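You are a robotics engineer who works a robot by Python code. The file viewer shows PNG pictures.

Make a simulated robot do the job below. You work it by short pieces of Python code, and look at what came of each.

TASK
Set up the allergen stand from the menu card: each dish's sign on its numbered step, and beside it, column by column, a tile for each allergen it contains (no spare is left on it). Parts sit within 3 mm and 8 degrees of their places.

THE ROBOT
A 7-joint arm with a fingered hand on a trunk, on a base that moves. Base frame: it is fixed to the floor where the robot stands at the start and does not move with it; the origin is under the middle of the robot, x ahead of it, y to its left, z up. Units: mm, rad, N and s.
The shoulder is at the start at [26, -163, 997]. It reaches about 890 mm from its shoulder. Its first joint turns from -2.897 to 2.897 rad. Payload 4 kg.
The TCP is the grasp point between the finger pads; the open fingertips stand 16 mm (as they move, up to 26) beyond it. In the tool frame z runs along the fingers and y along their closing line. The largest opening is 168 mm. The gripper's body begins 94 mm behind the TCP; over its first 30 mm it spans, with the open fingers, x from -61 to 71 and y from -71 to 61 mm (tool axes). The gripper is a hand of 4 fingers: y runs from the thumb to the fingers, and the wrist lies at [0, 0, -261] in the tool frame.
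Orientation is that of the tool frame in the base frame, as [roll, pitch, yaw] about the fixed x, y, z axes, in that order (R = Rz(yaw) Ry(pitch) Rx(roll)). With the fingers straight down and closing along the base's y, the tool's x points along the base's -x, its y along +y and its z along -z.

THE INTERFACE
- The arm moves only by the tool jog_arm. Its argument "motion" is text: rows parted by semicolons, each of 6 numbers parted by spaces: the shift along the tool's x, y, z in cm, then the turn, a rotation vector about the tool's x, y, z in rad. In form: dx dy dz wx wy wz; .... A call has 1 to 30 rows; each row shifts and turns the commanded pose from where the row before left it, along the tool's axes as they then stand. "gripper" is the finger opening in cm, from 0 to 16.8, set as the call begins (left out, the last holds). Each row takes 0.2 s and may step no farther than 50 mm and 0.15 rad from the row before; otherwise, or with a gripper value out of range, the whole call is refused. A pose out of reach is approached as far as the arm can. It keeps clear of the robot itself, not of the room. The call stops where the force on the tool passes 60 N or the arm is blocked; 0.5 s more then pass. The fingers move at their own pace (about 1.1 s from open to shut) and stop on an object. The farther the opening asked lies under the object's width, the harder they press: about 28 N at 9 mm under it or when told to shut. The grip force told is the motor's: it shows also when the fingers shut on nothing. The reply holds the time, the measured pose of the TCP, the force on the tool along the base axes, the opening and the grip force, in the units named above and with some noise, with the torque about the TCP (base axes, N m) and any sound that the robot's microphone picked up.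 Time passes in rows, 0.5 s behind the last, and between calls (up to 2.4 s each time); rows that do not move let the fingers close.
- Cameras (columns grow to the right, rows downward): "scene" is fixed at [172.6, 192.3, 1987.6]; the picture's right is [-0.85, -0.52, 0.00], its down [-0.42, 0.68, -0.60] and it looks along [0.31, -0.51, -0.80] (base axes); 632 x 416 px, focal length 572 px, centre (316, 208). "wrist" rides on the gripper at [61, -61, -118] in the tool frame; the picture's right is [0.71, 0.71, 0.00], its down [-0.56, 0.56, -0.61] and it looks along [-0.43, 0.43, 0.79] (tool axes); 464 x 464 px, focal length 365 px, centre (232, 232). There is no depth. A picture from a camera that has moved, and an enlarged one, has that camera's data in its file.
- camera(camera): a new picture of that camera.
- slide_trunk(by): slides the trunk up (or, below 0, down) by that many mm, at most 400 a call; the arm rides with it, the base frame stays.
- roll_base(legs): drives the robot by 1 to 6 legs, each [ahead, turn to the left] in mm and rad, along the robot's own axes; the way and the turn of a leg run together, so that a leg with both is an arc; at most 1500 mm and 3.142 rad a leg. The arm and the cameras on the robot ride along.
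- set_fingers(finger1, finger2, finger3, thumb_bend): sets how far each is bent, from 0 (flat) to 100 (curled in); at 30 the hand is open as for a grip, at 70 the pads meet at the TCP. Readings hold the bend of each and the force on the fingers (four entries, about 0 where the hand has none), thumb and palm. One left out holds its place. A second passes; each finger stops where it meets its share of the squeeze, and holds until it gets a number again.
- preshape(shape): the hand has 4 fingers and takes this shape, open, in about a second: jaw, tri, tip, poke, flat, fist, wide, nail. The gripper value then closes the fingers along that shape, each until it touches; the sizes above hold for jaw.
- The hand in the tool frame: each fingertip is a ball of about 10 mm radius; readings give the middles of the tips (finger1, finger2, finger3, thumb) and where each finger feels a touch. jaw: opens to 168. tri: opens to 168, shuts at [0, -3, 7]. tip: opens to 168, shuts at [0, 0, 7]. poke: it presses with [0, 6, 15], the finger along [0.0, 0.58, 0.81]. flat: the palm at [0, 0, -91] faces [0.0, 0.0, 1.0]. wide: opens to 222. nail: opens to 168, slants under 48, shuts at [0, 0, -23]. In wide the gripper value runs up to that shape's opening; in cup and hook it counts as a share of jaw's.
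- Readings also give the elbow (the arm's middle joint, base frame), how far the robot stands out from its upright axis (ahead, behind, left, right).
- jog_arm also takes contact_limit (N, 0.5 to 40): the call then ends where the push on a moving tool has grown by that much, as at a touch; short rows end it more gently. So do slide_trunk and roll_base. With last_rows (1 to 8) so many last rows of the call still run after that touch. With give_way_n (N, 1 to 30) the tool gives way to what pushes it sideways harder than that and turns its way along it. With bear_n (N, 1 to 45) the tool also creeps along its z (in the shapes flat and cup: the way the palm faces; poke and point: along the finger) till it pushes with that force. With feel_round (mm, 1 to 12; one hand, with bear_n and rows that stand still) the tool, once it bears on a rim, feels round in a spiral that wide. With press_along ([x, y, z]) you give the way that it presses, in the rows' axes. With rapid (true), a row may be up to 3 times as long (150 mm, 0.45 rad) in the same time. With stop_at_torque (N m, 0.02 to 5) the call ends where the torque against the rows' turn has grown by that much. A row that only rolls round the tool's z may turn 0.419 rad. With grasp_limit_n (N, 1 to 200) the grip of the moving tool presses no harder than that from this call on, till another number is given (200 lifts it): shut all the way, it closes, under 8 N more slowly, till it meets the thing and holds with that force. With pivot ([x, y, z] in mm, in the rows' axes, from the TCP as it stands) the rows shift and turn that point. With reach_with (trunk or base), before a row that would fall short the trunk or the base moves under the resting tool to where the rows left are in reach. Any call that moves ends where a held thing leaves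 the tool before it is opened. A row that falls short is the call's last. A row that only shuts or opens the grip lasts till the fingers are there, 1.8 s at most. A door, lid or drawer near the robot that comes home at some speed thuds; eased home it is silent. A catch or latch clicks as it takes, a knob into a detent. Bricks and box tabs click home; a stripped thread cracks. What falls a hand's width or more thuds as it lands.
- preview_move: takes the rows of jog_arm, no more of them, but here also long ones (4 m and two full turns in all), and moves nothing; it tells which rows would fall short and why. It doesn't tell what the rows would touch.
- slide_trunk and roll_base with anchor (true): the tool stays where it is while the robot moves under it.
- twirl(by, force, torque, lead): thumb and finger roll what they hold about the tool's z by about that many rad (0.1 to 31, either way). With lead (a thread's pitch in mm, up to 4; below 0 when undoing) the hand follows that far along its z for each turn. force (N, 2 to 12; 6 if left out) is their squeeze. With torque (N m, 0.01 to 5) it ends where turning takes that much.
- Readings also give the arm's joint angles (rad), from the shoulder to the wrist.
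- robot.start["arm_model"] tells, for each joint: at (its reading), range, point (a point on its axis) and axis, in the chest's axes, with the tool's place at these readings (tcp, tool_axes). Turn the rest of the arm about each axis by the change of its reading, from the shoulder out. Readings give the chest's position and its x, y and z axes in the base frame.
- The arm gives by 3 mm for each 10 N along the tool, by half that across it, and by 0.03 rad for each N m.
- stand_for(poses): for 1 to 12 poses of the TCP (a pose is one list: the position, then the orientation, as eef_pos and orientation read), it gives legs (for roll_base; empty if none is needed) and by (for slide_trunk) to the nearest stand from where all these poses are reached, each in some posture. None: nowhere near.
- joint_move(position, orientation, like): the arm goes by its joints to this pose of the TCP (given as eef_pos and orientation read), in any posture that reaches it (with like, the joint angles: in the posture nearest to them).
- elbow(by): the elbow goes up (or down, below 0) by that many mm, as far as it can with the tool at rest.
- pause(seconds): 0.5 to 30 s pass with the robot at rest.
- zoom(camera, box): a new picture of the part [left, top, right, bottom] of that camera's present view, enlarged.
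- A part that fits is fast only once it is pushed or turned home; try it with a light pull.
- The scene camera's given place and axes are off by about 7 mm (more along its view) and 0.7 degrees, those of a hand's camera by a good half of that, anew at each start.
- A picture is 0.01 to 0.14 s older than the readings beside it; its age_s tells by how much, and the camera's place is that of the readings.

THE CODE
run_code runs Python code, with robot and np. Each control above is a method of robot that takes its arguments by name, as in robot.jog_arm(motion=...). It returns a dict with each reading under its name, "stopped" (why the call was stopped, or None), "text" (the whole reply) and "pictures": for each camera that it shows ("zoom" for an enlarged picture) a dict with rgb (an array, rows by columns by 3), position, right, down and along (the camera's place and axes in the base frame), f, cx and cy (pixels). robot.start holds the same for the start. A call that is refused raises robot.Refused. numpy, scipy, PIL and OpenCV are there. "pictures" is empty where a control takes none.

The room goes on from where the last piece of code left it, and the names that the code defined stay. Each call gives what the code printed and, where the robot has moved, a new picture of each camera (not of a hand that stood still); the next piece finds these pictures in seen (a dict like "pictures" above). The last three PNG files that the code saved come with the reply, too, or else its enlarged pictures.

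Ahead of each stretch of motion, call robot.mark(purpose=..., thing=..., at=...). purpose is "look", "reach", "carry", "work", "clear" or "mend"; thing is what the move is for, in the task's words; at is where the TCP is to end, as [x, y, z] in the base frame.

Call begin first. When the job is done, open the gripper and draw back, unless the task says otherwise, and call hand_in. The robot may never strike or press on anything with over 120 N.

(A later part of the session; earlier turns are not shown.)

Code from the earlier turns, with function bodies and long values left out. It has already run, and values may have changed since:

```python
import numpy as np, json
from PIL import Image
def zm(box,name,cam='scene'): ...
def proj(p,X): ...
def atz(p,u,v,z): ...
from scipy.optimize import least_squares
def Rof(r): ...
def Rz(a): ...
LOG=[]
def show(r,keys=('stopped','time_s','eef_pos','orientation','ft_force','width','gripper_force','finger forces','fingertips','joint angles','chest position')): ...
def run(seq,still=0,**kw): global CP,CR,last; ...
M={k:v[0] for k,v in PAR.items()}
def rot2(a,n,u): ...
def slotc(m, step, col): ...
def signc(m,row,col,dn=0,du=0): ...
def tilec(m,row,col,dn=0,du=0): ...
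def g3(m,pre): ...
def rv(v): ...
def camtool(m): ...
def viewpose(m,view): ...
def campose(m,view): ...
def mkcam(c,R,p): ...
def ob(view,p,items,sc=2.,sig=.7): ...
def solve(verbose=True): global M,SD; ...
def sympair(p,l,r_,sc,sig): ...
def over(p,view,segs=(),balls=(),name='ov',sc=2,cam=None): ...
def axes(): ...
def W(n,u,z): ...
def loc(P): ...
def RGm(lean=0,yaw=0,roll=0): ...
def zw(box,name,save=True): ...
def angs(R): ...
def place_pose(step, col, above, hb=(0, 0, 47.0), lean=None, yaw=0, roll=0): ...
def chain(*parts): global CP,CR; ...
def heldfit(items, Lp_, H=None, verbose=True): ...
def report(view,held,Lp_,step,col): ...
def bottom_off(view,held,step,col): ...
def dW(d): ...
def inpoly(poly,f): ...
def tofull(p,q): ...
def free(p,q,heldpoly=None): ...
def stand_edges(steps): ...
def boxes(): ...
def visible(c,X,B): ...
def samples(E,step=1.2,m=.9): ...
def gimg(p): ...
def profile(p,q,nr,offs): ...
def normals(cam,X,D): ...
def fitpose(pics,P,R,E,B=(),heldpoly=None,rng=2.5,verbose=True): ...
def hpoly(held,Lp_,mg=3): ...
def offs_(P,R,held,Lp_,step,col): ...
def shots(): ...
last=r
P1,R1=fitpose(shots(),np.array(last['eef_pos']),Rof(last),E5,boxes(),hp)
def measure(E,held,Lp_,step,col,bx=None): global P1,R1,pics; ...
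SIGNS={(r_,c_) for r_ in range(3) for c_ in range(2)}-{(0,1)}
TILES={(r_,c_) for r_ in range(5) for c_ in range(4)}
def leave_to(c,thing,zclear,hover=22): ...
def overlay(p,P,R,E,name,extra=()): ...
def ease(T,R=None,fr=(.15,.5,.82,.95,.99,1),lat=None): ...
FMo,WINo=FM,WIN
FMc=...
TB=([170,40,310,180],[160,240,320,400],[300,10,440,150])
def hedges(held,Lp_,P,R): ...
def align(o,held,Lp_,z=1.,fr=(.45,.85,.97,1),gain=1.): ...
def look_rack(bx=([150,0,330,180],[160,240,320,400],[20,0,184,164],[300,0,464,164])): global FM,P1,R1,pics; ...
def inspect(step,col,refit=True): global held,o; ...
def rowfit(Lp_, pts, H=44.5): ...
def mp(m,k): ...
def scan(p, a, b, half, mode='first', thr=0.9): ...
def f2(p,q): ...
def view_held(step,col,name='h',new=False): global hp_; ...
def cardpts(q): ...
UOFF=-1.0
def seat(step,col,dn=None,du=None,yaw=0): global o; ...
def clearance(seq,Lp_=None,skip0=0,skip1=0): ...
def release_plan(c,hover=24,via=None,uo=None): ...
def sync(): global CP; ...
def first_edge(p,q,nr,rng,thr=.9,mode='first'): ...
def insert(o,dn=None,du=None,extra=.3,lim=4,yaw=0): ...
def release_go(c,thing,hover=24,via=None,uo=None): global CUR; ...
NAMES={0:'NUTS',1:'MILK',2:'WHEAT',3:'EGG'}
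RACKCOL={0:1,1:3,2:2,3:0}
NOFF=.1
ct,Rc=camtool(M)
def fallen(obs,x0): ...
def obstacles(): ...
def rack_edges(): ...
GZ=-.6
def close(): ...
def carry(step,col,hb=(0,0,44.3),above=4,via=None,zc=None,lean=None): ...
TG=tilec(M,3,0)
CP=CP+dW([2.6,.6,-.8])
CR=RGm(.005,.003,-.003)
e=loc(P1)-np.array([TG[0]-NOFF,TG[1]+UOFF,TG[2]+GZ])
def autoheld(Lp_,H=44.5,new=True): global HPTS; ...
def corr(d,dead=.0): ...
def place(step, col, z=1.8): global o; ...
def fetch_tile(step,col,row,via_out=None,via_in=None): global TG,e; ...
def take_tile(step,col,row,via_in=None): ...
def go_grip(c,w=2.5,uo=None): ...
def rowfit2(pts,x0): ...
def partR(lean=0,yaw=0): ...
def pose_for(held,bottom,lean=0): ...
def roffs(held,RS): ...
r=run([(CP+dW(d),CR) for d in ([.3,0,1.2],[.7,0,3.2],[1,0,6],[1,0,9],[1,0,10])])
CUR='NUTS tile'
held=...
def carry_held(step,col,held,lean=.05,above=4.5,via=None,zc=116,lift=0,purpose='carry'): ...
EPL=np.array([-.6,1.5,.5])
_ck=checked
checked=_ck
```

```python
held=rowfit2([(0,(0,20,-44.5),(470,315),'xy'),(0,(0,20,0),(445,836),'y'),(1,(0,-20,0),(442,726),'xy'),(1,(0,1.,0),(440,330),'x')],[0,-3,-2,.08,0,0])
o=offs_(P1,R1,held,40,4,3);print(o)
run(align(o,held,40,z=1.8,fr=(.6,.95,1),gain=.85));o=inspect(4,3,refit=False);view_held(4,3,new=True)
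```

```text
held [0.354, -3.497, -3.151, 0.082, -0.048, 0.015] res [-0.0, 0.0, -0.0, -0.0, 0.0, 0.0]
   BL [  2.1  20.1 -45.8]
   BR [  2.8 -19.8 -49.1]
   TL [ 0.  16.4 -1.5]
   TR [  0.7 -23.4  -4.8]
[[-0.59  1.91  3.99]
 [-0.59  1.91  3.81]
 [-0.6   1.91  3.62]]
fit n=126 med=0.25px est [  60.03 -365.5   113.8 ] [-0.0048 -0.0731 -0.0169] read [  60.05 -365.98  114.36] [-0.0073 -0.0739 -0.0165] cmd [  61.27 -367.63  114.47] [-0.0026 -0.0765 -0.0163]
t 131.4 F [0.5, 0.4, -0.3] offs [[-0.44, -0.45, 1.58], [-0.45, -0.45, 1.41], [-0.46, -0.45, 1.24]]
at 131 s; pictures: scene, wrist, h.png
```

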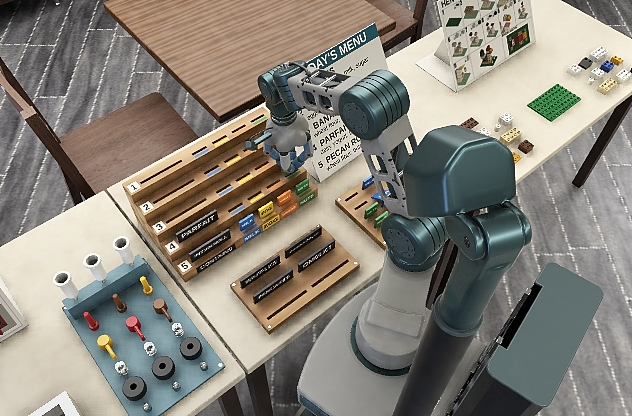

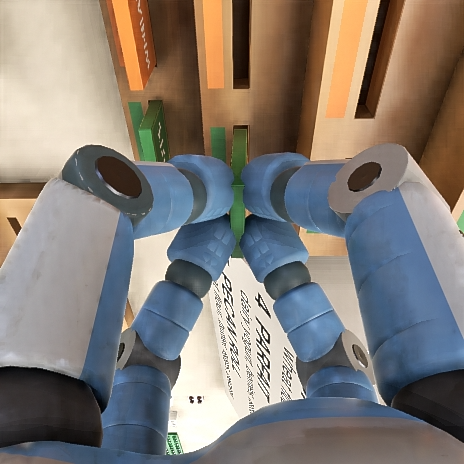

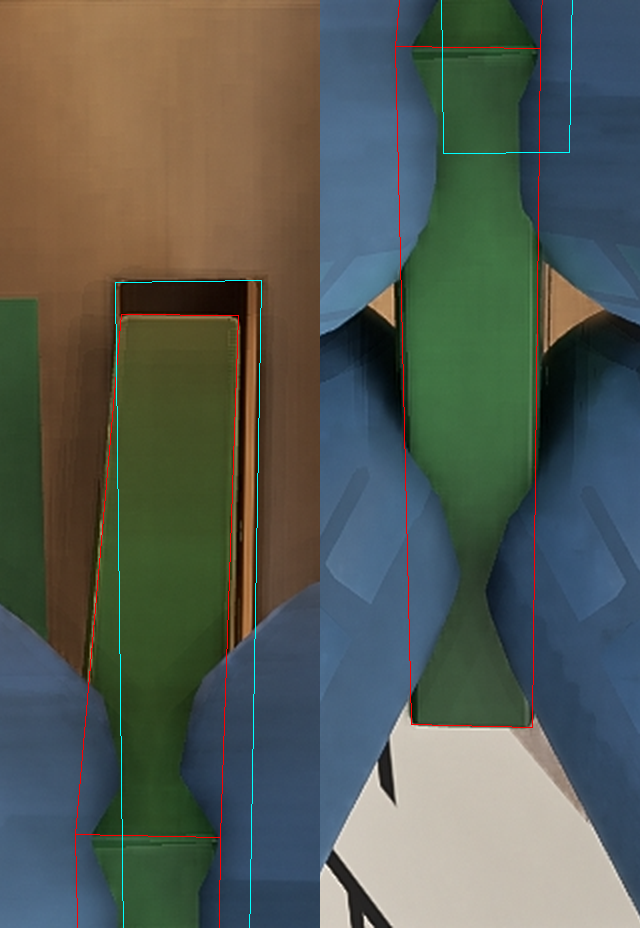

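```python
def release_go(c,thing,hover=24,via=None,uo=None):
    global CUR
    Pg,seq=release_plan(c,hover,via,uo);checked(seq,None,22,5)
    robot.mark(purpose='reach',thing=thing,at=[float(v) for v in Pg]);CUR=thing
    r=run(seq,gripper=2.2);show(r,('time_s','ft_force','width','finger forces','chest position'))
    assert max(r['finger forces'])<.35 and not r['stopped'];return r
def go_grip(c,w=2.6,uo=None):
    want=W(c[0]-NOFF,c[1]+(UOFF if uo is None else uo),c[2]+GZ);e0=loc(P1)-loc(CP)
    d=loc(want)-loc(P1)
    d[0]=np.sign(d[0])*max(abs(d[0])-.4,0)*.9;d[1]=np.sign(d[1])*max(abs(d[1])-.4,0);d[2]-=.3
    r=run(ease(CP+dW(d),fr=(.15,.5,.85,1),lat=(.4,.8,1,1)),gripper=w)
    look_rack();print('err',np.round(loc(P1)-loc(want),2),'est-cmd before',np.round(e0,2),'after',np.round(loc(P1)-loc(CP),2),'F',r['ft_force'],r['finger forces'])
    assert max(r['finger forces'])<1.5
    return loc(P1)-loc(want)
def close():
    r=run([],still=1,gripper=0,grasp_limit_n=9)
    ff=np.array(r['finger forces'])[[0,1,2,4]]
    if ff.min()<3.5: r=run([],still=1);ff=np.array(r['finger forces'])[[0,1,2,4]]
    print('grip',r['time_s'],r['width'],ff.tolist(),r.get('touch'),r['ft_force']);return ff.min()>3.5 and 9<r['width']<16
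def fetch_tile(step,col,row,via_out=None,via_in=None):
    global TG,e
    rc=RACKCOL[col];TG=tilec(M,row,rc);assert (row,rc) in TILES
    release_go(TG,NAMES[rc]+' tile',via=via_out);look_rack()
    assert np.abs(loc(P1)-loc(last['eef_pos'])).max()<3.5
    e=go_grip(TG)
    take_tile(step,col,row,via_in)
assert seat(4,3,dn=.45,du=.35)
EOFF=np.array([-1.5,.5,-.3]);TG=tilec(M,4,1)
release_go(TG,'MILK tile',via=[W(-15,-385,128)]);look_rack()
z=zm([255,150,425,260],'sc')
```

```text
{'time_s': 132.8, 'ft_force': [0.1, -0.3, 0.2], 'width': 12.5, 'finger forces': [6.8, 7.5, 7.9, 0.0, 6.6, 0.1]}
fit n=119 med=0.31px est [  60.6  -366.06   99.9 ] [-0.0063 -0.0728 -0.0161] read [  61.01 -367.24   98.96] [-0.0073 -0.0739 -0.0165] cmd [  61.22 -367.28  100.76] [-0.0026 -0.0765 -0.0163]
t 132.8 F [0.1, -0.3, 0.2] offs [[0.05, -1.0, -12.32], [0.06, -1.0, -12.5], [0.06, -1.0, -12.67]]
est-cmd [-1.24  2.13 -0.67] [-0.62  1.22 -0.86]
clear [('(4, 3)', np.float64(8.1)), ('card', np.float64(13.5)), ('rack(4, 1)', np.float64(15.6))] card 13.5
{'time_s': 136.2, 'ft_force': [0.5, 0.2, 0.5], 'width': 22.6, 'finger forces': [0.0, 0.0, 0.1, 0.0, 0.1, 0.1], 'chest position': [219.0, -289.3, 1072.7]}
fit n=155 med=0.22px est [ -69.37 -519.17   74.86] [-0.0057 -0.0016 -0.0049] read [ -69.58 -517.54   75.16] [-0.0047  0.0004 -0.0049] cmd [ -67.06 -520.66   76.38] [ 0. -0.  0.]
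sc (416, 632, 3) {'position': array([ 172.6,  192.3, 1987.6]), 'right': array([-0.8541, -0.5202,  0.    ]), 'down': array([-0.4167,  0.6842, -0.5985]), 'along': array([ 0.3113, -0.5112, -0.8011]), 'f': 2124.5, 'cx': 226.8, 'cy': 219.2, 'age_s': 0.086}
at 136 s; pictures: scene, wrist, seat.png, sc.png
```

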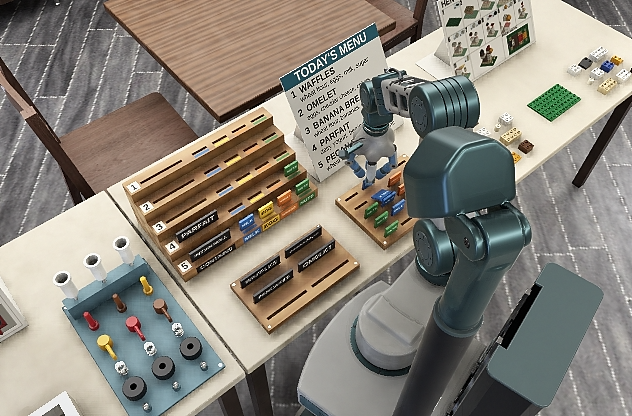

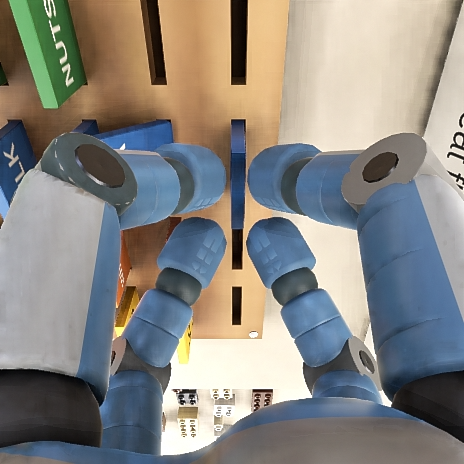

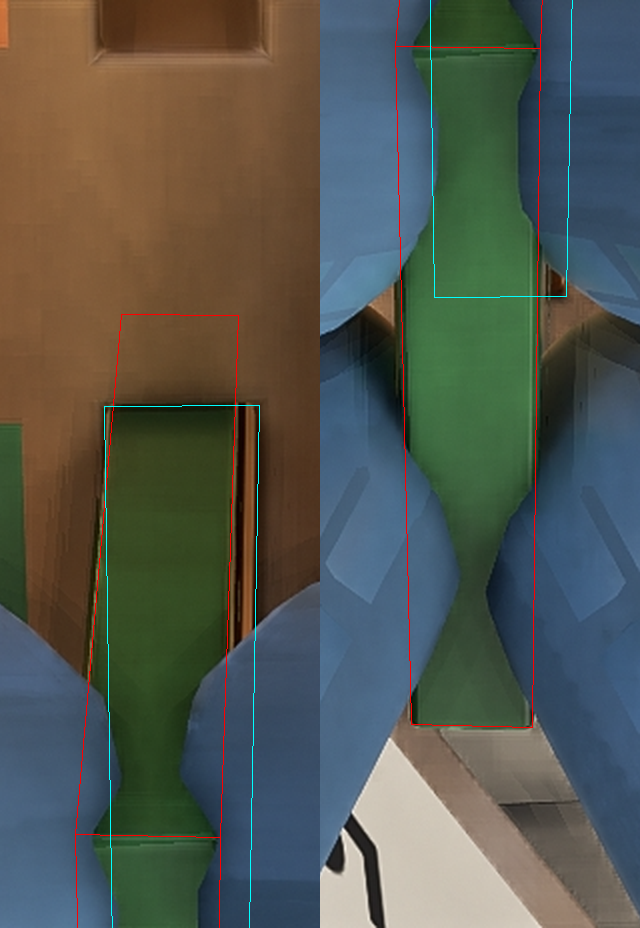

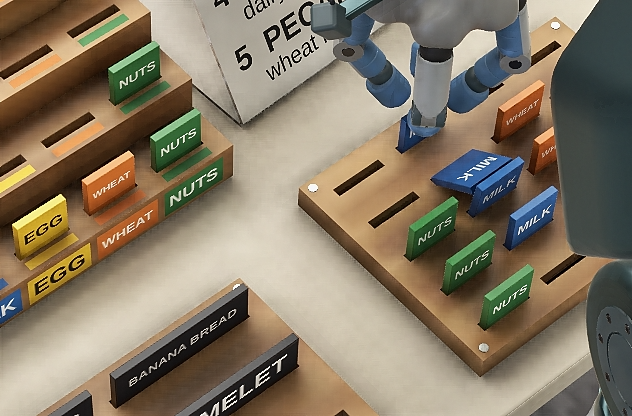

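```python
e=go_grip(TG);take_tile(4,0,4)
```

```text
fit n=135 med=0.26px est [ -68.45 -520.19   52.37] [-0.0059 -0.0016 -0.0043] read [ -67.83 -519.59   52.36] [-0.0047  0.0004 -0.0049] cmd [ -66.69 -521.25   53.3 ] [ 0. -0.  0.]
err [ 0.11 -0.03  0.29] est-cmd before [-2.31  1.49 -1.52] after [-1.76  1.06 -0.93] F [0.1, 0.6, -0.2] [0.1, 0.0, 0.0, 0.0, 0.0, 0.1]
grip 138.8 13.5 [6.3, 8.6, 8.7, 6.3] [[9.1, -5.2, 6.8], [-5.6, 9.7, 7.1], [-9.5, 5.5, 6.5], [5.1, -9.0, 4.7]] [-0.7, -1.2, -0.8]
clear [('step4', np.float64(12.1)), ('step3', np.float64(15.1)), ('(5, 2)', np.float64(16.8))] card 65.4
16 {'time_s': 142.5, 'width': 13.4, 'finger forces': [6.4, 9.1, 9.1, 0.1, 6.5, 0.1], 'ft_force': [-0.4, 0.0, 0.8], 'chest position': [219.0, -289.4, 1072.3]}
bottom x [428.0, 428.0, 428.0, 428.0, 428.0] rows [np.float64(127.8), np.float64(258.0), np.float64(177.7)] sides 3
held [0.017, 0.415, -0.387, 0.016, -0.003, 0.006] res [-0.0, 0.0, -0.0, -0.0, 0.2, -0.1, -0.1]
fit n=199 med=0.22px est [  59.51 -193.06  114.59] [ 0.0422  0.002  -0.0056] read [  59.92 -193.67  113.66] [ 0.0443  0.0023 -0.0064] cmd [  60.86 -195.59  113.38] [0.05 0.   0.  ]
t 142.5 F [-0.4, 0.0, 0.8] offs [[-1.17, 2.53, 5.07], [-1.14, 2.53, 4.71], [-1.11, 2.54, 4.34]]
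at 143 s; pictures: scene, wrist, h.png
```

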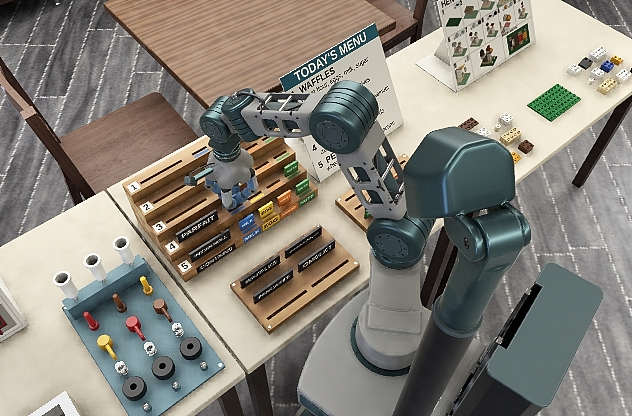

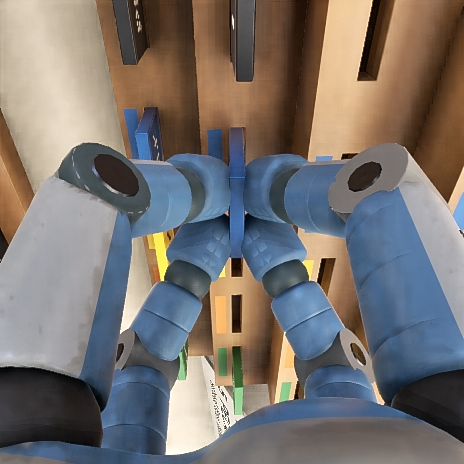

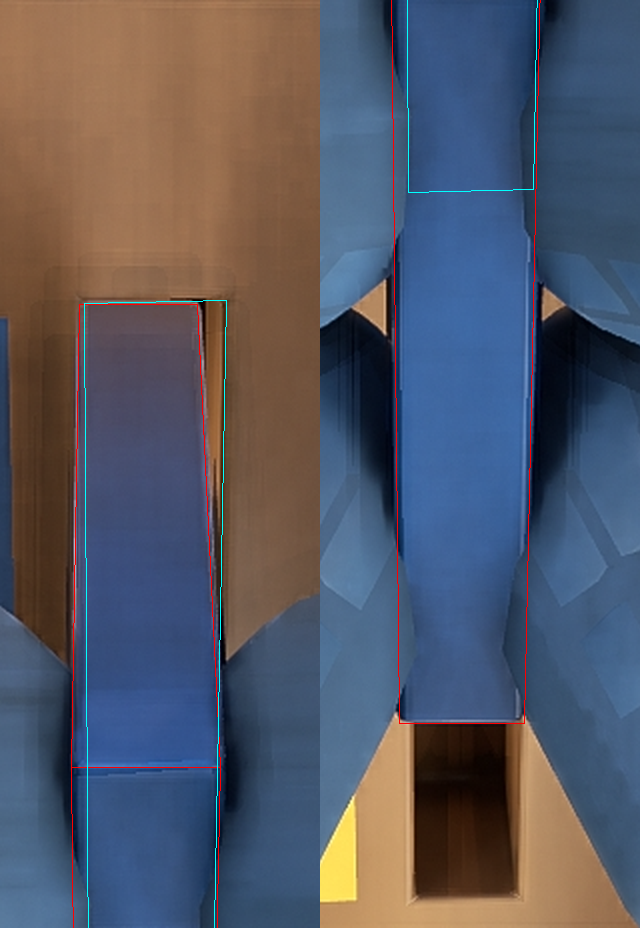

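```python
def fetch_sign(step,k,name,via_out=None,via_in=None):
    global TG,e
    TG=signc(M,*k);assert k in SIGNS
    release_go(TG,name+' sign',via=via_out,uo=-.5);look_rack()
    assert np.abs(loc(P1)-loc(last['eef_pos'])).max()<3.5
    e=go_grip(TG,w=2.8,uo=-.5);take_sign(step,k,via_in)
def take_sign(step,k,via_in=None):
    assert abs(e[0])<1.4 and abs(e[1])<2.2 and -2<e[2]<1.6,'offset'
    assert close()
    SIGNS.discard(k)
    carry(step,-1,hb=(.2,-e[1]-.3,44+e[2]*.7),above=5,via=via_in)
    inspect(step,-1);view_held(step,-1)
assert place(4,0)
EOFF=np.array([-1.5,1.,-.5]);EPL=np.array([-1.4,2.,.6])
fetch_sign(3,(2,1),'BANANA BREAD')
```

```text
bottom x [432.0, 432.0, 432.0, 431.0, 431.0, 431.0, 431.0] rows [np.float64(127.0), np.float64(257.7), np.float64(177.8)] sides 3
held [0.019, 0.664, -0.087, 0.025, -0.007, 0.007] res [-0.0, 0.0, -0.0, -0.0, 0.1, -0.1, -0.0]
fit n=202 med=0.22px est [  61.16 -196.35  110.97] [ 0.041   0.0023 -0.0053] read [  61.99 -196.98  110.36] [ 0.04    0.0037 -0.0073] cmd [  61.83 -197.74  110.84] [ 0.05   -0.     -0.0015]
t 143.7 F [0.0, -0.1, 0.5] offs [[0.57, -0.14, 1.94], [0.63, -0.14, 1.41], [0.69, -0.13, 0.87]]
est-cmd [-1.35  2.53  1.21] [-0.67  1.39  0.13]
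{'time_s': 145.2, 'ft_force': [0.9, -1.1, 0.1], 'width': 13.3, 'finger forces': [6.5, 11.1, 9.9, 0.0, 6.4, 0.0]}
fit n=200 med=0.24px est [  59.05 -196.74   98.35] [ 0.0423  0.0018 -0.005 ] read [  58.44 -195.86   99.36] [ 0.0414  0.0023 -0.0043] cmd [  60.83 -197.64   97.13] [ 0.05   -0.0001 -0.0045]
t 145.2 F [0.9, -1.1, 0.1] offs [[-1.49, -0.56, -10.69], [-1.42, -0.55, -11.22], [-1.36, -0.55, -11.74]]
est-cmd [-0.67  1.39  0.13] [-1.78  0.9   1.22]
clear [('(4, 0)', np.float64(6.0)), ('rack(2, 1)', np.float64(15.7)), ('step3', np.float64(16.7))] card 164.0
{'time_s': 148.3, 'ft_force': [-0.3, -0.3, -0.3], 'width': 20.7, 'finger forces': [0.0, 0.0, 0.1, 0.0, 0.0, 0.1], 'chest position': [219.0, -289.5, 1072.3]}
fit n=164 med=0.29px est [-106.49 -270.8    75.2 ] [-0.0039 -0.0006 -0.0038] read [-106.36 -271.28   75.96] [-0.0047  0.0033 -0.0069] cmd [-104.18 -273.14   76.42] [-0.  0. -0.]
fit n=113 med=0.27px est [-105.17 -271.71   53.05] [-0.0047 -0.0004 -0.0039] read [-105.25 -271.75   53.46] [-0.0061  0.0018 -0.0049] cmd [-103.81 -274.08   52.84] [-0.  0. -0.]
err [0.51 0.43 1.13] est-cmd before [-2.31  2.34 -1.22] after [-1.36  2.37  0.21] F [-1.3, 0.2, -0.2] [0.1, 0.1, 0.0, 0.0, 0.0, 0.1]
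grip 150.6 12.0 [7.8, 7.3, 8.1, 7.4] [[9.9, -4.6, 6.3], [-4.8, 10.2, 5.5], [-8.5, 5.1, 5.9], [4.9, -8.2, 6.7]] [-0.7, -0.2, -0.2]
clear [('step3', np.float64(12.5)), ('(4, -1)', np.float64(13.6)), ('(4, 0)', np.float64(13.6))] card 157.1
15 {'time_s': 154.1, 'width': 12.0, 'finger forces': [9.1, 8.3, 8.9, 0.0, 8.7, 0.1], 'ft_force': [0.4, -0.6, 0.2], 'chest position': [218.9, -289.4, 1073.4]}
bottom x [437.0, 433.0, 437.0, 433.0, 438.0, 434.0, 439.0, 439.0] rows [np.float64(48.8), np.float64(314.4), np.float64(80.7)] sides 2
held [0.748, -0.489, 0.652, -0.003, -0.002, 0.013] res [-0.0, 0.0, -0.0, -0.0, 0.0, -0.0]
fit n=318 med=0.17px est [105.52 -90.02 143.68] [ 0.0447  0.0012 -0.0033] read [105.22 -91.99 143.46] [ 0.045   0.0016 -0.0034] cmd [106.65 -90.55 144.19] [0.05 0.   0.  ]
t 154.1 F [0.4, -0.6, 0.2] offs [[0.08, -1.31, 4.73], [0.61, -1.31, 4.84], [1.13, -1.3, 4.95]]
at 154 s; pictures: scene, wrist, seat.png, h.png
```

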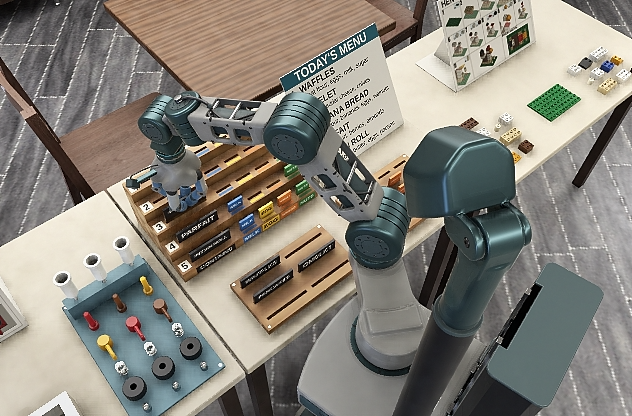

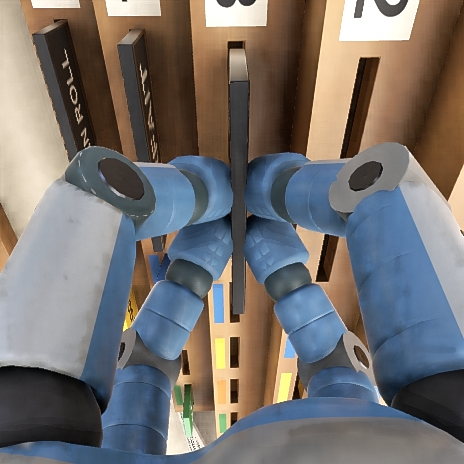

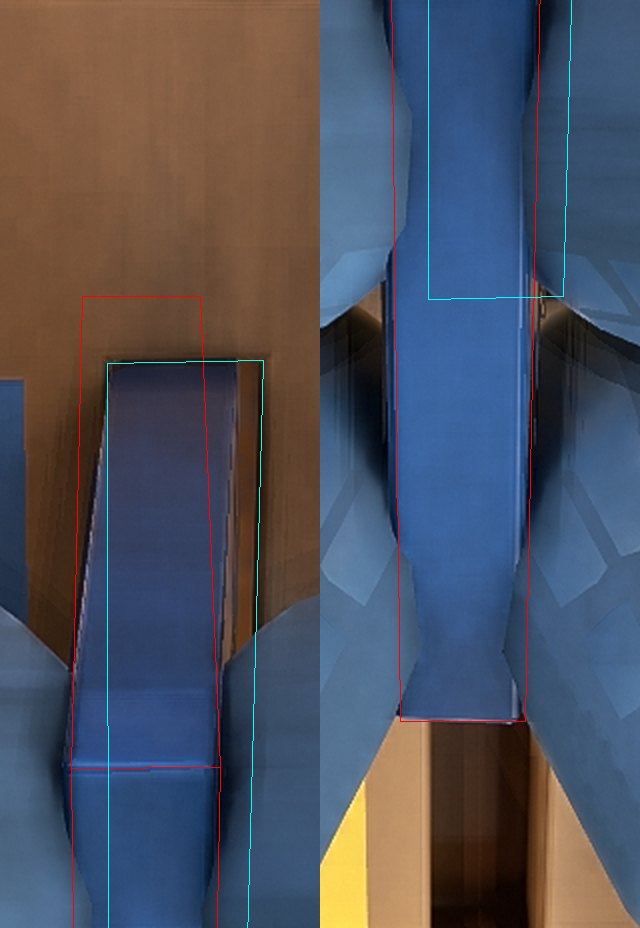

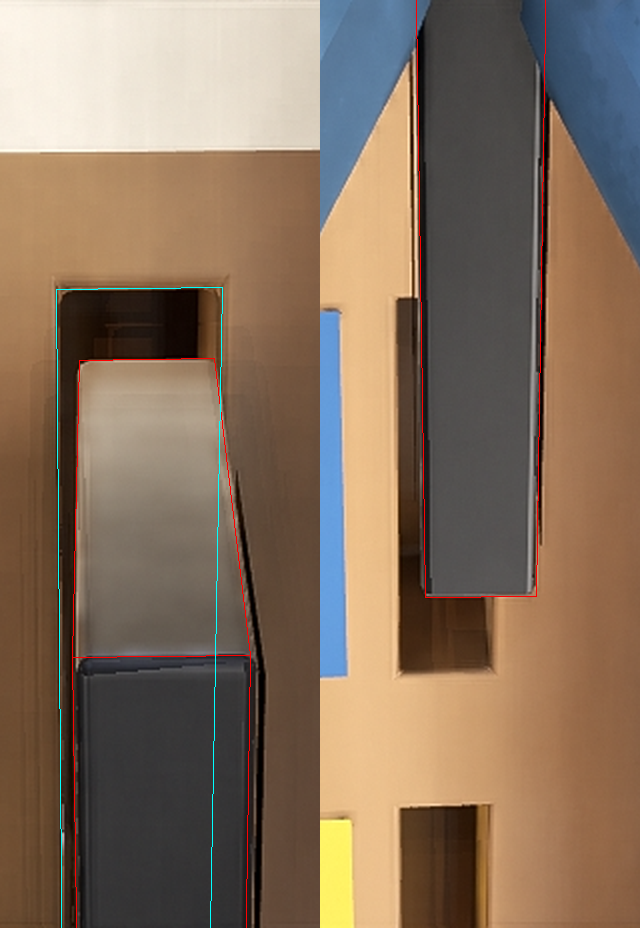

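```python
def insert(o,dn=None,du=None,extra=.6,lim=4,yaw=0):
    h=o[1,2];dn=-o[1,0] if dn is None else dn;du=-o[1,1] if du is None else du
    zs=([h*.45] if h>4 else [])+[max(h-1.6,.2),h+1.5,h+5.5,h+9.5,h+12+extra]
    R=Rz(yaw)@CR
    seq=[(CP+dW([dn,du,-z]),R) for z in zs]
    r=run(seq,contact_limit=lim);print({k:r.get(k) for k in('time_s','ft_force','width','finger forces')});return r
def place(step,col,z=1.8):
    global o
    Lp_=110 if col<0 else 40
    if max(abs(o[1,0]),abs(o[1,1]))>.8 or abs(o[0,0]-o[2,0])>.8:
        e0=loc(P1)-loc(CP)
        run(align(o,held,Lp_,z=min(z+abs(o[0,2]-o[2,2])/2,o[1,2]),fr=(.6,.95,1),gain=.75));o=inspect(step,col);print('est-cmd',np.round(e0,2),np.round(loc(P1)-loc(CP),2));view_held(step,col,'h2')
        if max(abs(o[1,0]),abs(o[1,1]))>1.1: return False
    return seat(step,col,dn=-o[1,0]*.65,du=-o[1,1]*.65,yaw=(o[0,0]-o[2,0])/Lp_)
assert place(3,-1)
EOFF=np.array([-1.6,.8,-.8]);EPL=np.array([-1.2,2.,.6])
fetch_tile(3,1,3,via_out=[W(0,-300,150)],via_in=[W(-10,-350,140)])
```

```text
bottom x [437.0, 433.0, 438.0, 433.0, 439.0, 434.0, 439.0, 439.0, 435.0] rows [np.float64(48.8), np.float64(314.3), np.float64(80.7)] sides 2
held [0.795, -0.519, 0.559, -0.003, 0.0, 0.012] res [0.0, 0.0, -0.0, -0.0, 0.0, -0.0]
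fit n=302 med=0.14px est [105.32 -87.78 140.86] [ 0.0442  0.0011 -0.0117] read [106.08 -88.   139.76] [ 0.0443 -0.0007 -0.0114] cmd [106.19 -89.57 141.26] [ 0.05   -0.0002 -0.0095]
t 154.7 F [0.2, 0.2, -0.6] offs [[0.33, 0.85, 1.78], [0.34, 0.85, 1.93], [0.36, 0.85, 2.07]]
est-cmd [-1.13  0.53 -0.51] [-0.87  1.79 -0.4 ]
{'time_s': 156.3, 'ft_force': [1.8, 0.3, 0.1], 'width': 11.5, 'finger forces': [9.1, 9.0, 8.6, 0.1, 8.7, 0.0]}
fit n=277 med=0.21px est [104.15 -89.02 127.03] [ 0.0454  0.0015 -0.0113] read [104.1  -89.94 126.36] [ 0.0443 -0.0007 -0.0114] cmd [105.97 -90.12 126.73] [ 0.05   -0.0002 -0.0098]
t 156.3 F [1.8, 0.3, 0.1] offs [[-0.81, -0.37, -12.03], [-0.77, -0.37, -11.91], [-0.74, -0.37, -11.78]]
est-cmd [-0.87  1.79 -0.4 ] [-1.82  1.1   0.3 ]
clear [('(3, -1)', np.float64(6.5)), ('step2', np.float64(15.2)), ('rack(3, 3)', np.float64(16.1))] card 82.9
{'time_s': 161.4, 'ft_force': [-0.2, -0.2, 1.2], 'width': 21.9, 'finger forces': [0.1, 0.0, 0.0, 0.1, 0.0, 0.0], 'chest position': [218.8, -289.3, 1073.7]}
fit n=168 med=0.26px est [-102.81 -635.62   75.95] [-0.0038  0.0009 -0.0028] read [-103.59 -635.03   75.46] [-0.0032  0.0018 -0.0059] cmd [-103.01 -637.     76.88] [-0.  0.  0.]
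fit n=108 med=0.25px est [-104.74 -635.85   51.17] [-0.0037  0.0005 -0.0027] read [-105.18 -634.09   50.46] [-0.0047  0.0004 -0.0059] cmd [-104.27 -637.18   52.71] [-0.  0.  0.]
err [-0.13  0.35 -0.91] est-cmd before [ 0.2   1.38 -0.93] after [-0.47  1.33 -1.54] F [0.3, -1.3, 0.3] [0.0, 0.0, 0.0, 0.1, 0.0, 0.0]
grip 163.7 12.8 [7.1, 6.4, 5.9, 7.4] [[8.7, -4.6, 6.9], [-5.1, 9.0, 4.7], [-9.8, 5.5, 5.7], [5.6, -9.2, 5.9]] [0.6, -0.4, -0.1]
clear [('step3', np.float64(10.9)), ('rack(2, 3)', np.float64(12.6)), ('step2', np.float64(13.9))] card 72.8
19 {'time_s': 168.0, 'width': 13.5, 'finger forces': [10.8, 12.8, 10.3, 0.0, 10.4, 0.0], 'ft_force': [0.7, 1.2, 16.8], 'chest position': [218.2, -289.4, 1074.2]}
bottom x [340.0, 340.0, 341.0, 341.0, 344.0, 344.0, 347.0, 347.0, 349.0, 349.0] rows [np.float64(118.1), np.float64(257.1), np.float64(176.1)] sides 0
held [-1.882, 5.178, 5.569, 0.076, 0.046, 0.006] res [0.0, 0.1, -0.2, 0.0]
fit n=258 med=0.25px est [ 106.46 -251.06  150.31] [ 0.0534  0.0017 -0.0049] read [ 107.09 -251.99  149.26] [ 0.0513  0.0037 -0.0065] cmd [ 106.51 -253.72  142.47] [0.05 0.   0.  ]
t 168.0 F [0.7, 1.2, 16.8] offs [[-3.12, 9.86, 17.89], [-3.06, 9.92, 16.34], [-3.0, 9.98, 14.8]]
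at 168 s; pictures: scene, wrist, h2.png, seat.png, h.png
```

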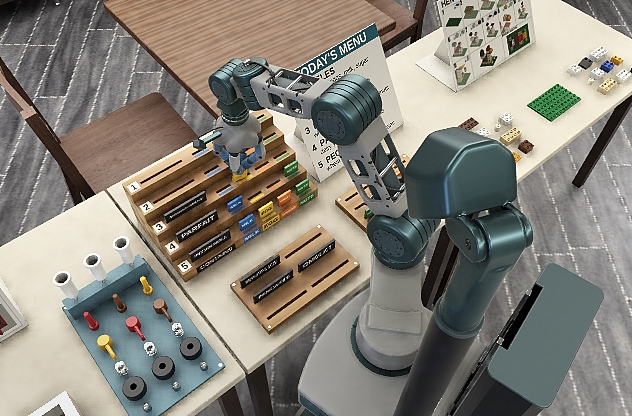

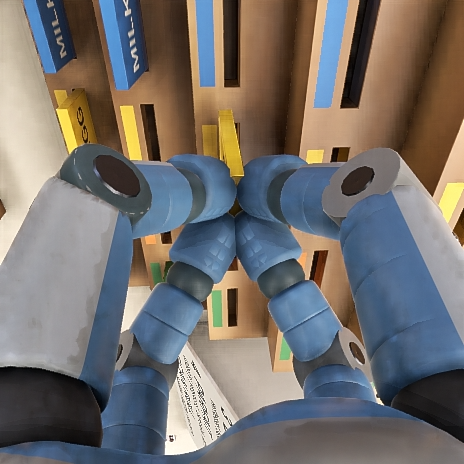

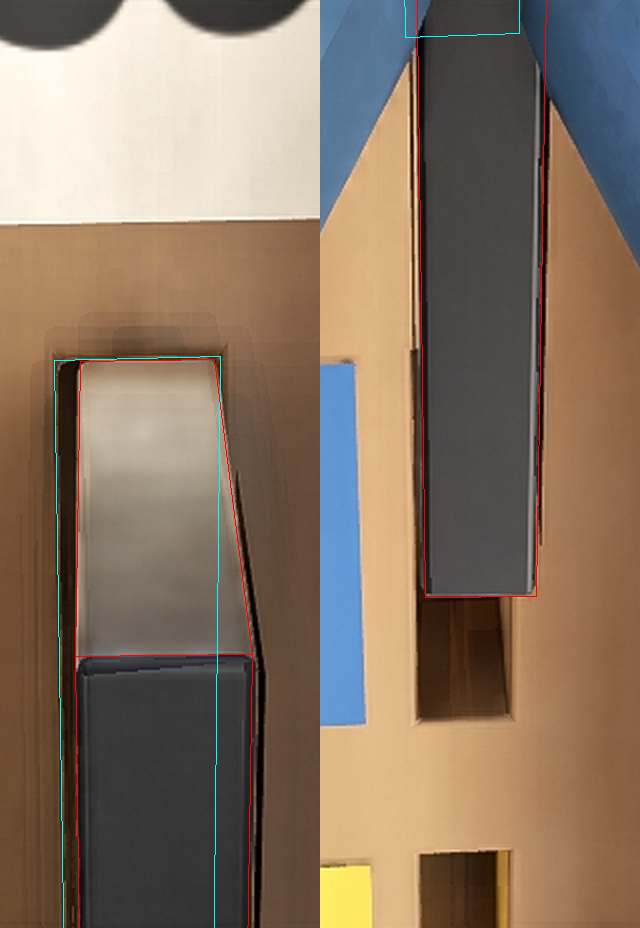

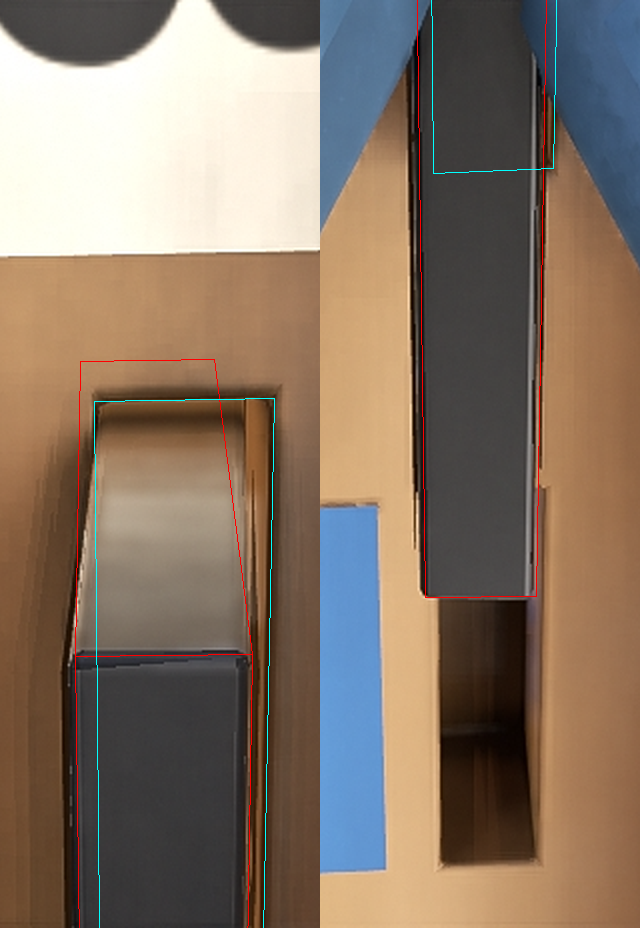

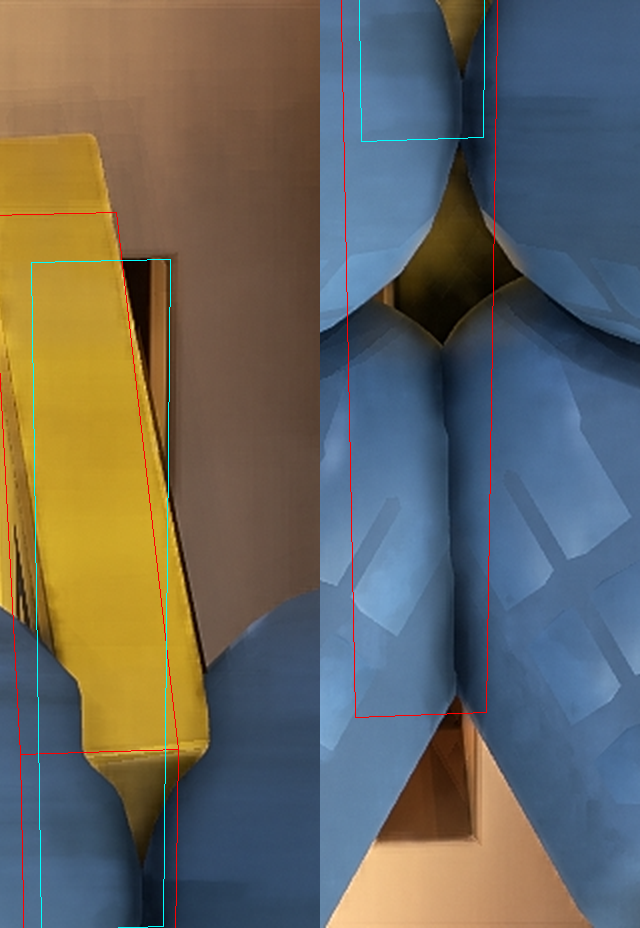

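```python
print({k:last.get(k) for k in('touch','fingertips','torque','bend')})
hp_=[zw([190,95,290,195],'h0'),zw([190,180,290,280],'',False)]
zs=zm([205,145,275,205],'sc');Image.fromarray(zs['rgb']).resize((1264,832),Image.LANCZOS).save('sc.png')
for l in LOG[-3:]: print(l[2]['time_s'],loc(l[0]))
```

```text
{'touch': [[8.0, -4.2, 5.3], [-2.1, 7.1, 10.8], [-8.9, 3.1, 10.8], [5.1, -8.3, 6.2]], 'fingertips': [[13.0, -0.2, 5.8], [-0.5, 9.4, 2.9], [-11.4, 0.7, 3.2], [0.1, -13.4, 5.3]], 'torque': [-0.06, 0.03, 0.02], 'bend': [68.0, 71.0, 71.0, 67.0]}
sc (416, 632, 3) {'position': array([ 172.6,  192.3, 1987.6]), 'right': array([-0.8541, -0.5202,  0.    ]), 'down': array([-0.4167,  0.6842, -0.5985]), 'along': array([ 0.3113, -0.5112, -0.8011]), 'f': 3962.2, 'cx': 842.9, 'cy': 436.8, 'age_s': 0.074}
162.5 [-104.27 -637.18   52.71]
163.7 [-104.27 -637.18   52.71]
168.0 [ 106.51 -253.72  142.47]
at 168 s; pictures: h0.png, sc.png
```

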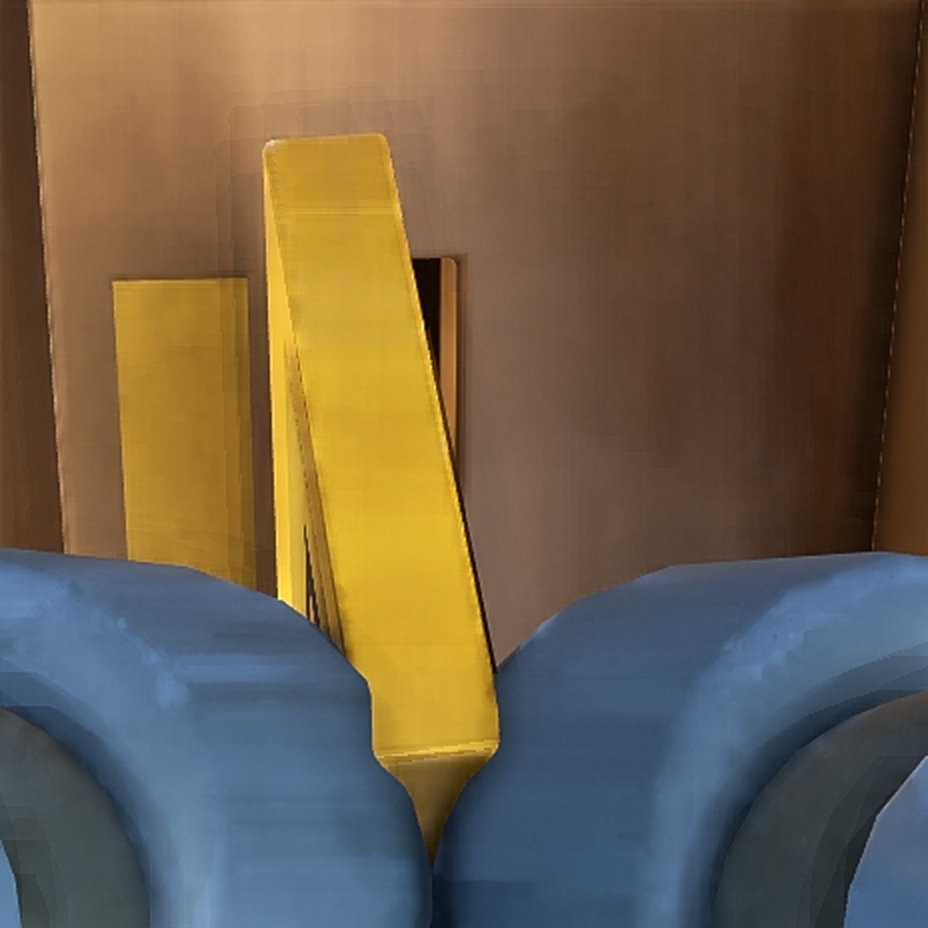

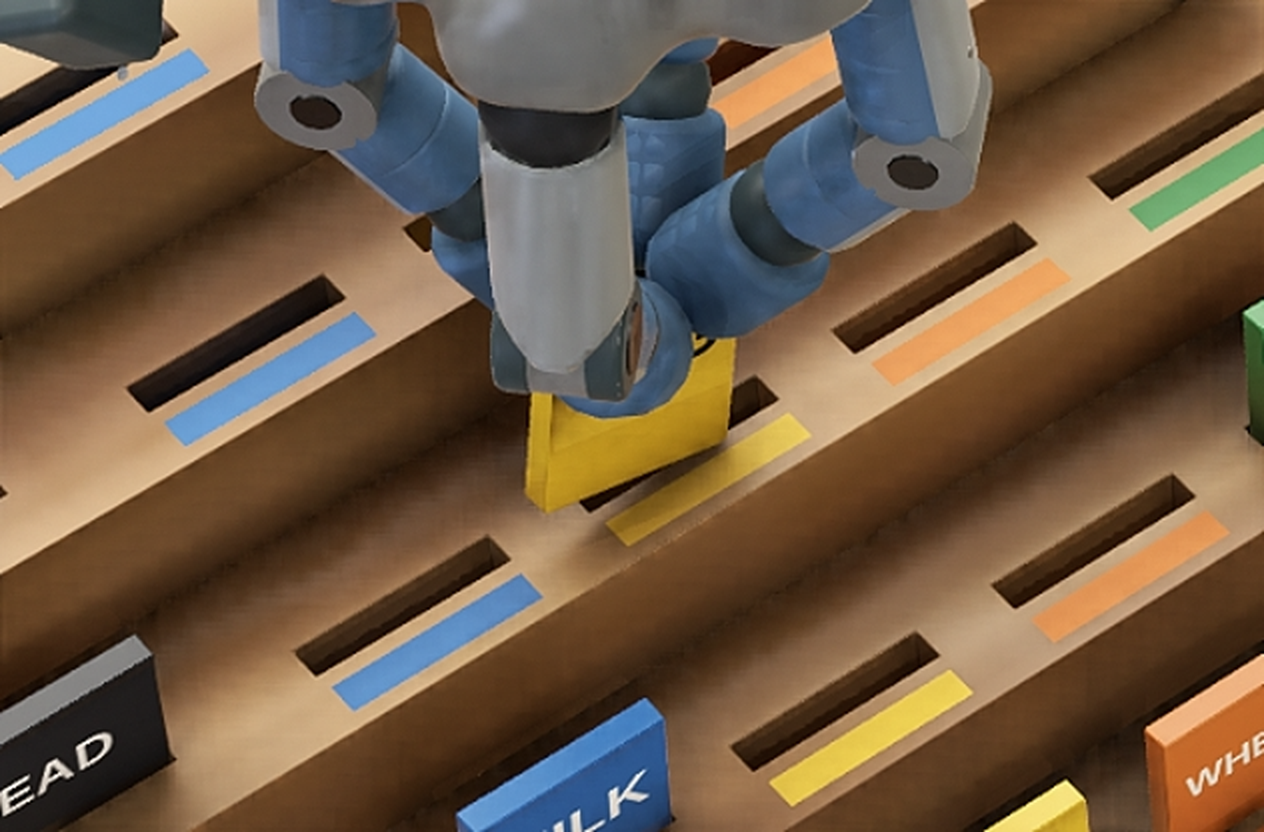

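```python
cw=mkcam(P1+R1@ct,R1@Rc,hp_[0]);cs=mkcam(*campose(M,'scene'),zs)
SC=slotc(M,3,1)
def fitfree(obs,x0,org):
    def pt(x,X): return W(*(x[:3]+rv([0,0,x[4]])@rv([0,-x[3],0])@rv([x[5],0,0])@np.array(X,float)))
    def f(x): return np.r_[np.concatenate([(proj(c,pt(x,X))[0]-np.array(q)/2)*w for c,X,q,w in obs]),x[4]/.05]
    s=least_squares(f,x0);print('lean,yaw,roll',np.round(s.x[3:],3),np.round(s.fun,1))
    for nm,X in (('BL',(0,20,0)),('BR',(0,-20,0)),('TL',(0,20,44.6)),('TR',(0,-20,44.6))): print(nm,np.round(loc(pt(s.x,X))-org,1))
    return s.x
xe=fitfree([(cw,(-3,20,0),(262,141),1),(cw,(3,20,0),(386,132),1),(cw,(3,20,44.6),(499,742),1),(cs,(-3,20,0),(547,512),1),(cs,(3,20,0),(526,491),1),(cs,(-3,-20,0),(727,440),1)],np.r_[SC+[-4,6,3],-.1,0,.15],SC)
print('TCP',np.round(loc(P1)-SC,1),angs(R1),'cmd',np.round(loc(CP)-SC,1))
```

```text
lean,yaw,roll [-0.045  0.01   0.201] [-0.1 -1.3  0.3  0.2  0.1  0.6 -0.6  1.   0.1  1.8  2.4 -3.1  0.2]
BL [-3.7 31.1 10.8]
BR [-3.7 -8.1  2.8]
TL [-1.7 22.2 54.4]
TR [ -1.6 -17.   46.5]
TCP [-1.2  1.3 55.2] [ 0.0534  0.0017 -0.0049] cmd [-1.2 -1.3 47.4]
at 168 s; pictures: none, as the robot has not moved
```

```python
robot.mark(purpose='mend',thing='EGG tile',at=[float(v) for v in W(*(SC+[-3,11,44]))])
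r=run(ease(CP+[0,0,5.5],fr=(.7,1)));print(r['ft_force'],r['finger forces'],r['touch'])
eo=np.array([-.8,1.8,.5])
r=run(ease(W(*(SC+[-3.2,10.5,43.8]-eo)),RGm(.005),fr=(.45,.85,1),lat=(.25,.7,1)),gripper=2.6);print({k:r.get(k) for k in('time_s','width','finger forces','ft_force')})
FM=FMo;pics=[zw(b,'',False) for b in TB+([20,10,160,150],)]
P1,R1=fitpose(pics,np.array(last['eef_pos']),Rof(last),stand_edges([4,3,2,1]),boxes()+[(SC+[-9,-15,0],SC+[3,36,46])]);FM=FMc
print('TCP',np.round(loc(P1)-SC,1))
p=zw([160,100,320,280],'a')
zs=zm([205,145,275,205],'sc')
```

```text
[-0.3, 0.3, 6.5] [10.9, 9.5, 8.0, 0.0, 10.2, 0.0] [[9.0, -4.1, 5.4], [-2.4, 6.6, 11.4], [-9.0, 4.4, 10.2], [4.6, -9.4, 5.5]]
{'time_s': 170.1, 'width': 28.3, 'finger forces': [0.1, 0.1, 0.1, 0.1, 0.0, 0.1], 'ft_force': [0.8, -0.2, 0.7]}
fit n=252 med=0.16px est [ 105.5  -241.83  138.28] [ 0.0041 -0.0009 -0.0032] read [ 104.63 -242.9   138.96] [ 0.0025  0.0003 -0.0039] cmd [ 105.29 -243.67  138.37] [ 0.005 -0.     0.   ]
TCP [-2.2 10.5 43.2]
sc (416, 632, 3) {'position': array([ 172.6,  192.3, 1987.6]), 'right': array([-0.8541, -0.5202,  0.    ]), 'down': array([-0.4167,  0.6842, -0.5985]), 'along': array([ 0.3113, -0.5112, -0.8011]), 'f': 3962.2, 'cx': 842.9, 'cy': 436.8, 'age_s': 0.078}
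at 170 s; pictures: scene, wrist, a.png, sc.png
```

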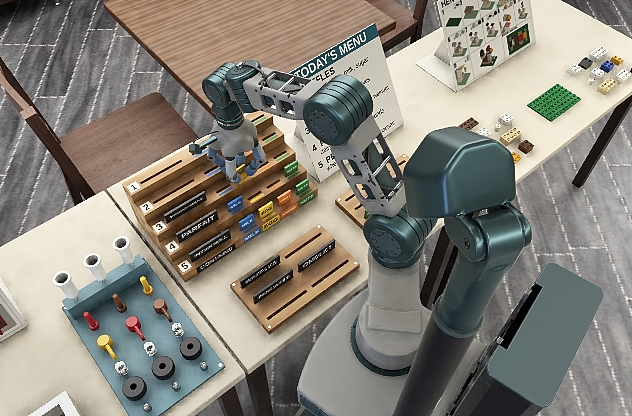

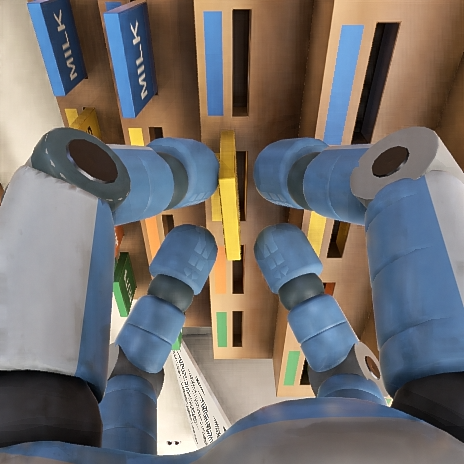

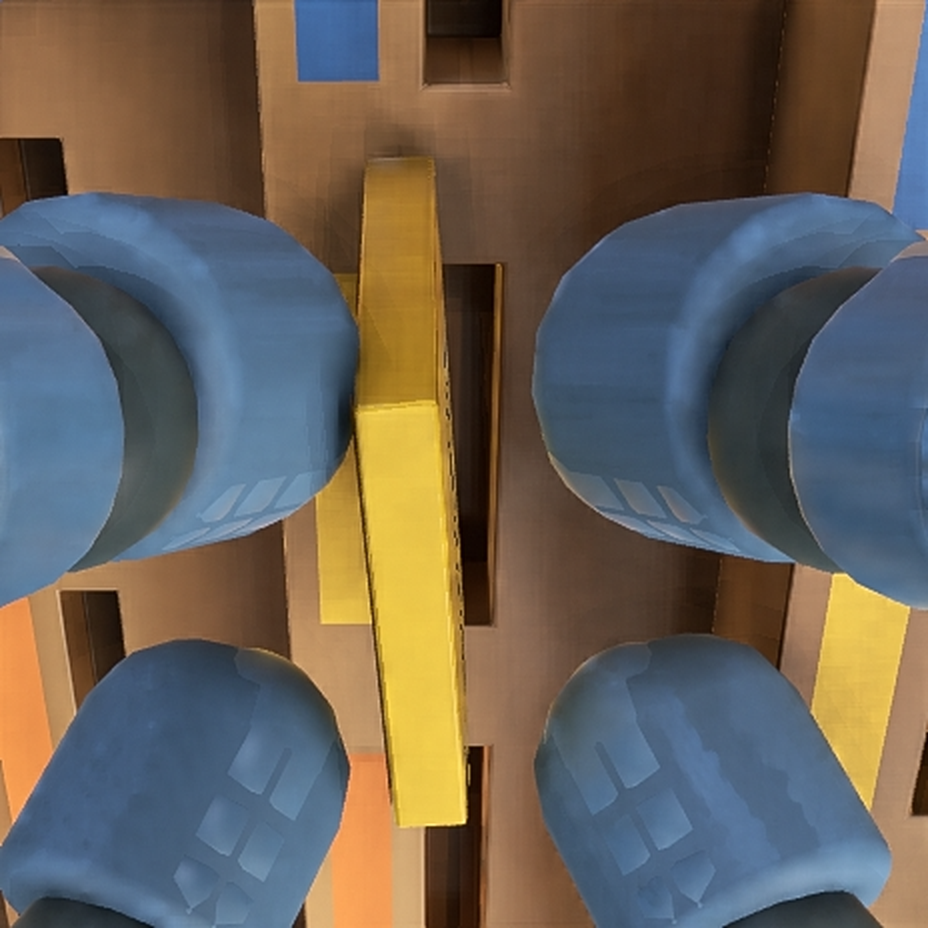

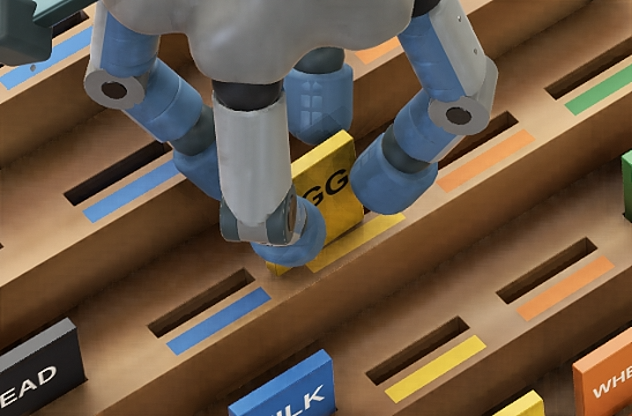

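```python
cw=mkcam(P1+R1@ct,R1@Rc,p)
c4=np.array([loc(atz(cw,u/2,v/2,M['ZT']+SC[2]+44.5)) for u,v in [(356,408),(436,402),(397,827),(467,824)]])-SC;print(np.round(c4,1))
cN=c4.mean(0);yw=-((c4[0,0]+c4[1,0])-(c4[2,0]+c4[3,0]))/80;print(cN,yw)
d=cN+[0,-.8,-.6]-(loc(P1)-SC)
r=run(ease(CP+dW([d[0]*.8,d[1],0]),Rz(yw*.7)@CR,fr=(.6,1)))
r=run([],still=1,gripper=0,grasp_limit_n=11);print({k:r.get(k) for k in('time_s','width','finger forces','ft_force','touch','fingertips')})
inspect(3,1);view_held(3,1)
```

```text
[[-8.7 31.2 44.5]
 [-3.1 31.6 44.5]
 [-6.2 -8.6 44.5]
 [-0.4 -8.3 44.5]]
[-4.63288054 11.47079034 44.50024175] 0.06487499999999997
{'time_s': 172.2, 'width': 12.1, 'finger forces': [6.1, 10.5, 10.1, 0.0, 6.7, 0.0], 'ft_force': [-0.1, -1.0, -0.1], 'touch': [[8.4, -4.3, 4.6], [-5.3, 8.7, 6.1], [-8.7, 4.8, 6.0], [3.8, -8.3, 5.2]], 'fingertips': [[13.1, 0.3, 5.3], [0.5, 14.3, 6.1], [-14.7, -0.4, 5.9], [0.0, -11.4, 5.5]]}
bottom x [434.0, 434.0, 438.0, 434.0, 438.0, 438.0, 438.0, 438.0, 438.0, 438.0] rows [np.float64(129.2), np.float64(260.4), np.float64(179.1)] sides 3
held [0.394, 0.797, 1.437, 0.008, 0.006, -0.018] res [0.0, 0.0, -0.1, 0.0, -0.5, 0.3, 0.3]
fit n=297 med=0.24px est [ 102.73 -241.38  138.09] [ 0.0062 -0.0005  0.0425] read [ 102.69 -241.55  137.36] [0.0039 0.0018 0.0421] cmd [ 103.33 -243.54  138.37] [0.005  0.0001 0.0454]
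t 172.2 F [-0.1, -1.0, -0.1] offs [[-5.11, 12.12, 0.11], [-4.62, 12.13, -0.04], [-4.14, 12.13, -0.18]]
at 172 s; pictures: scene, wrist, h.png
```

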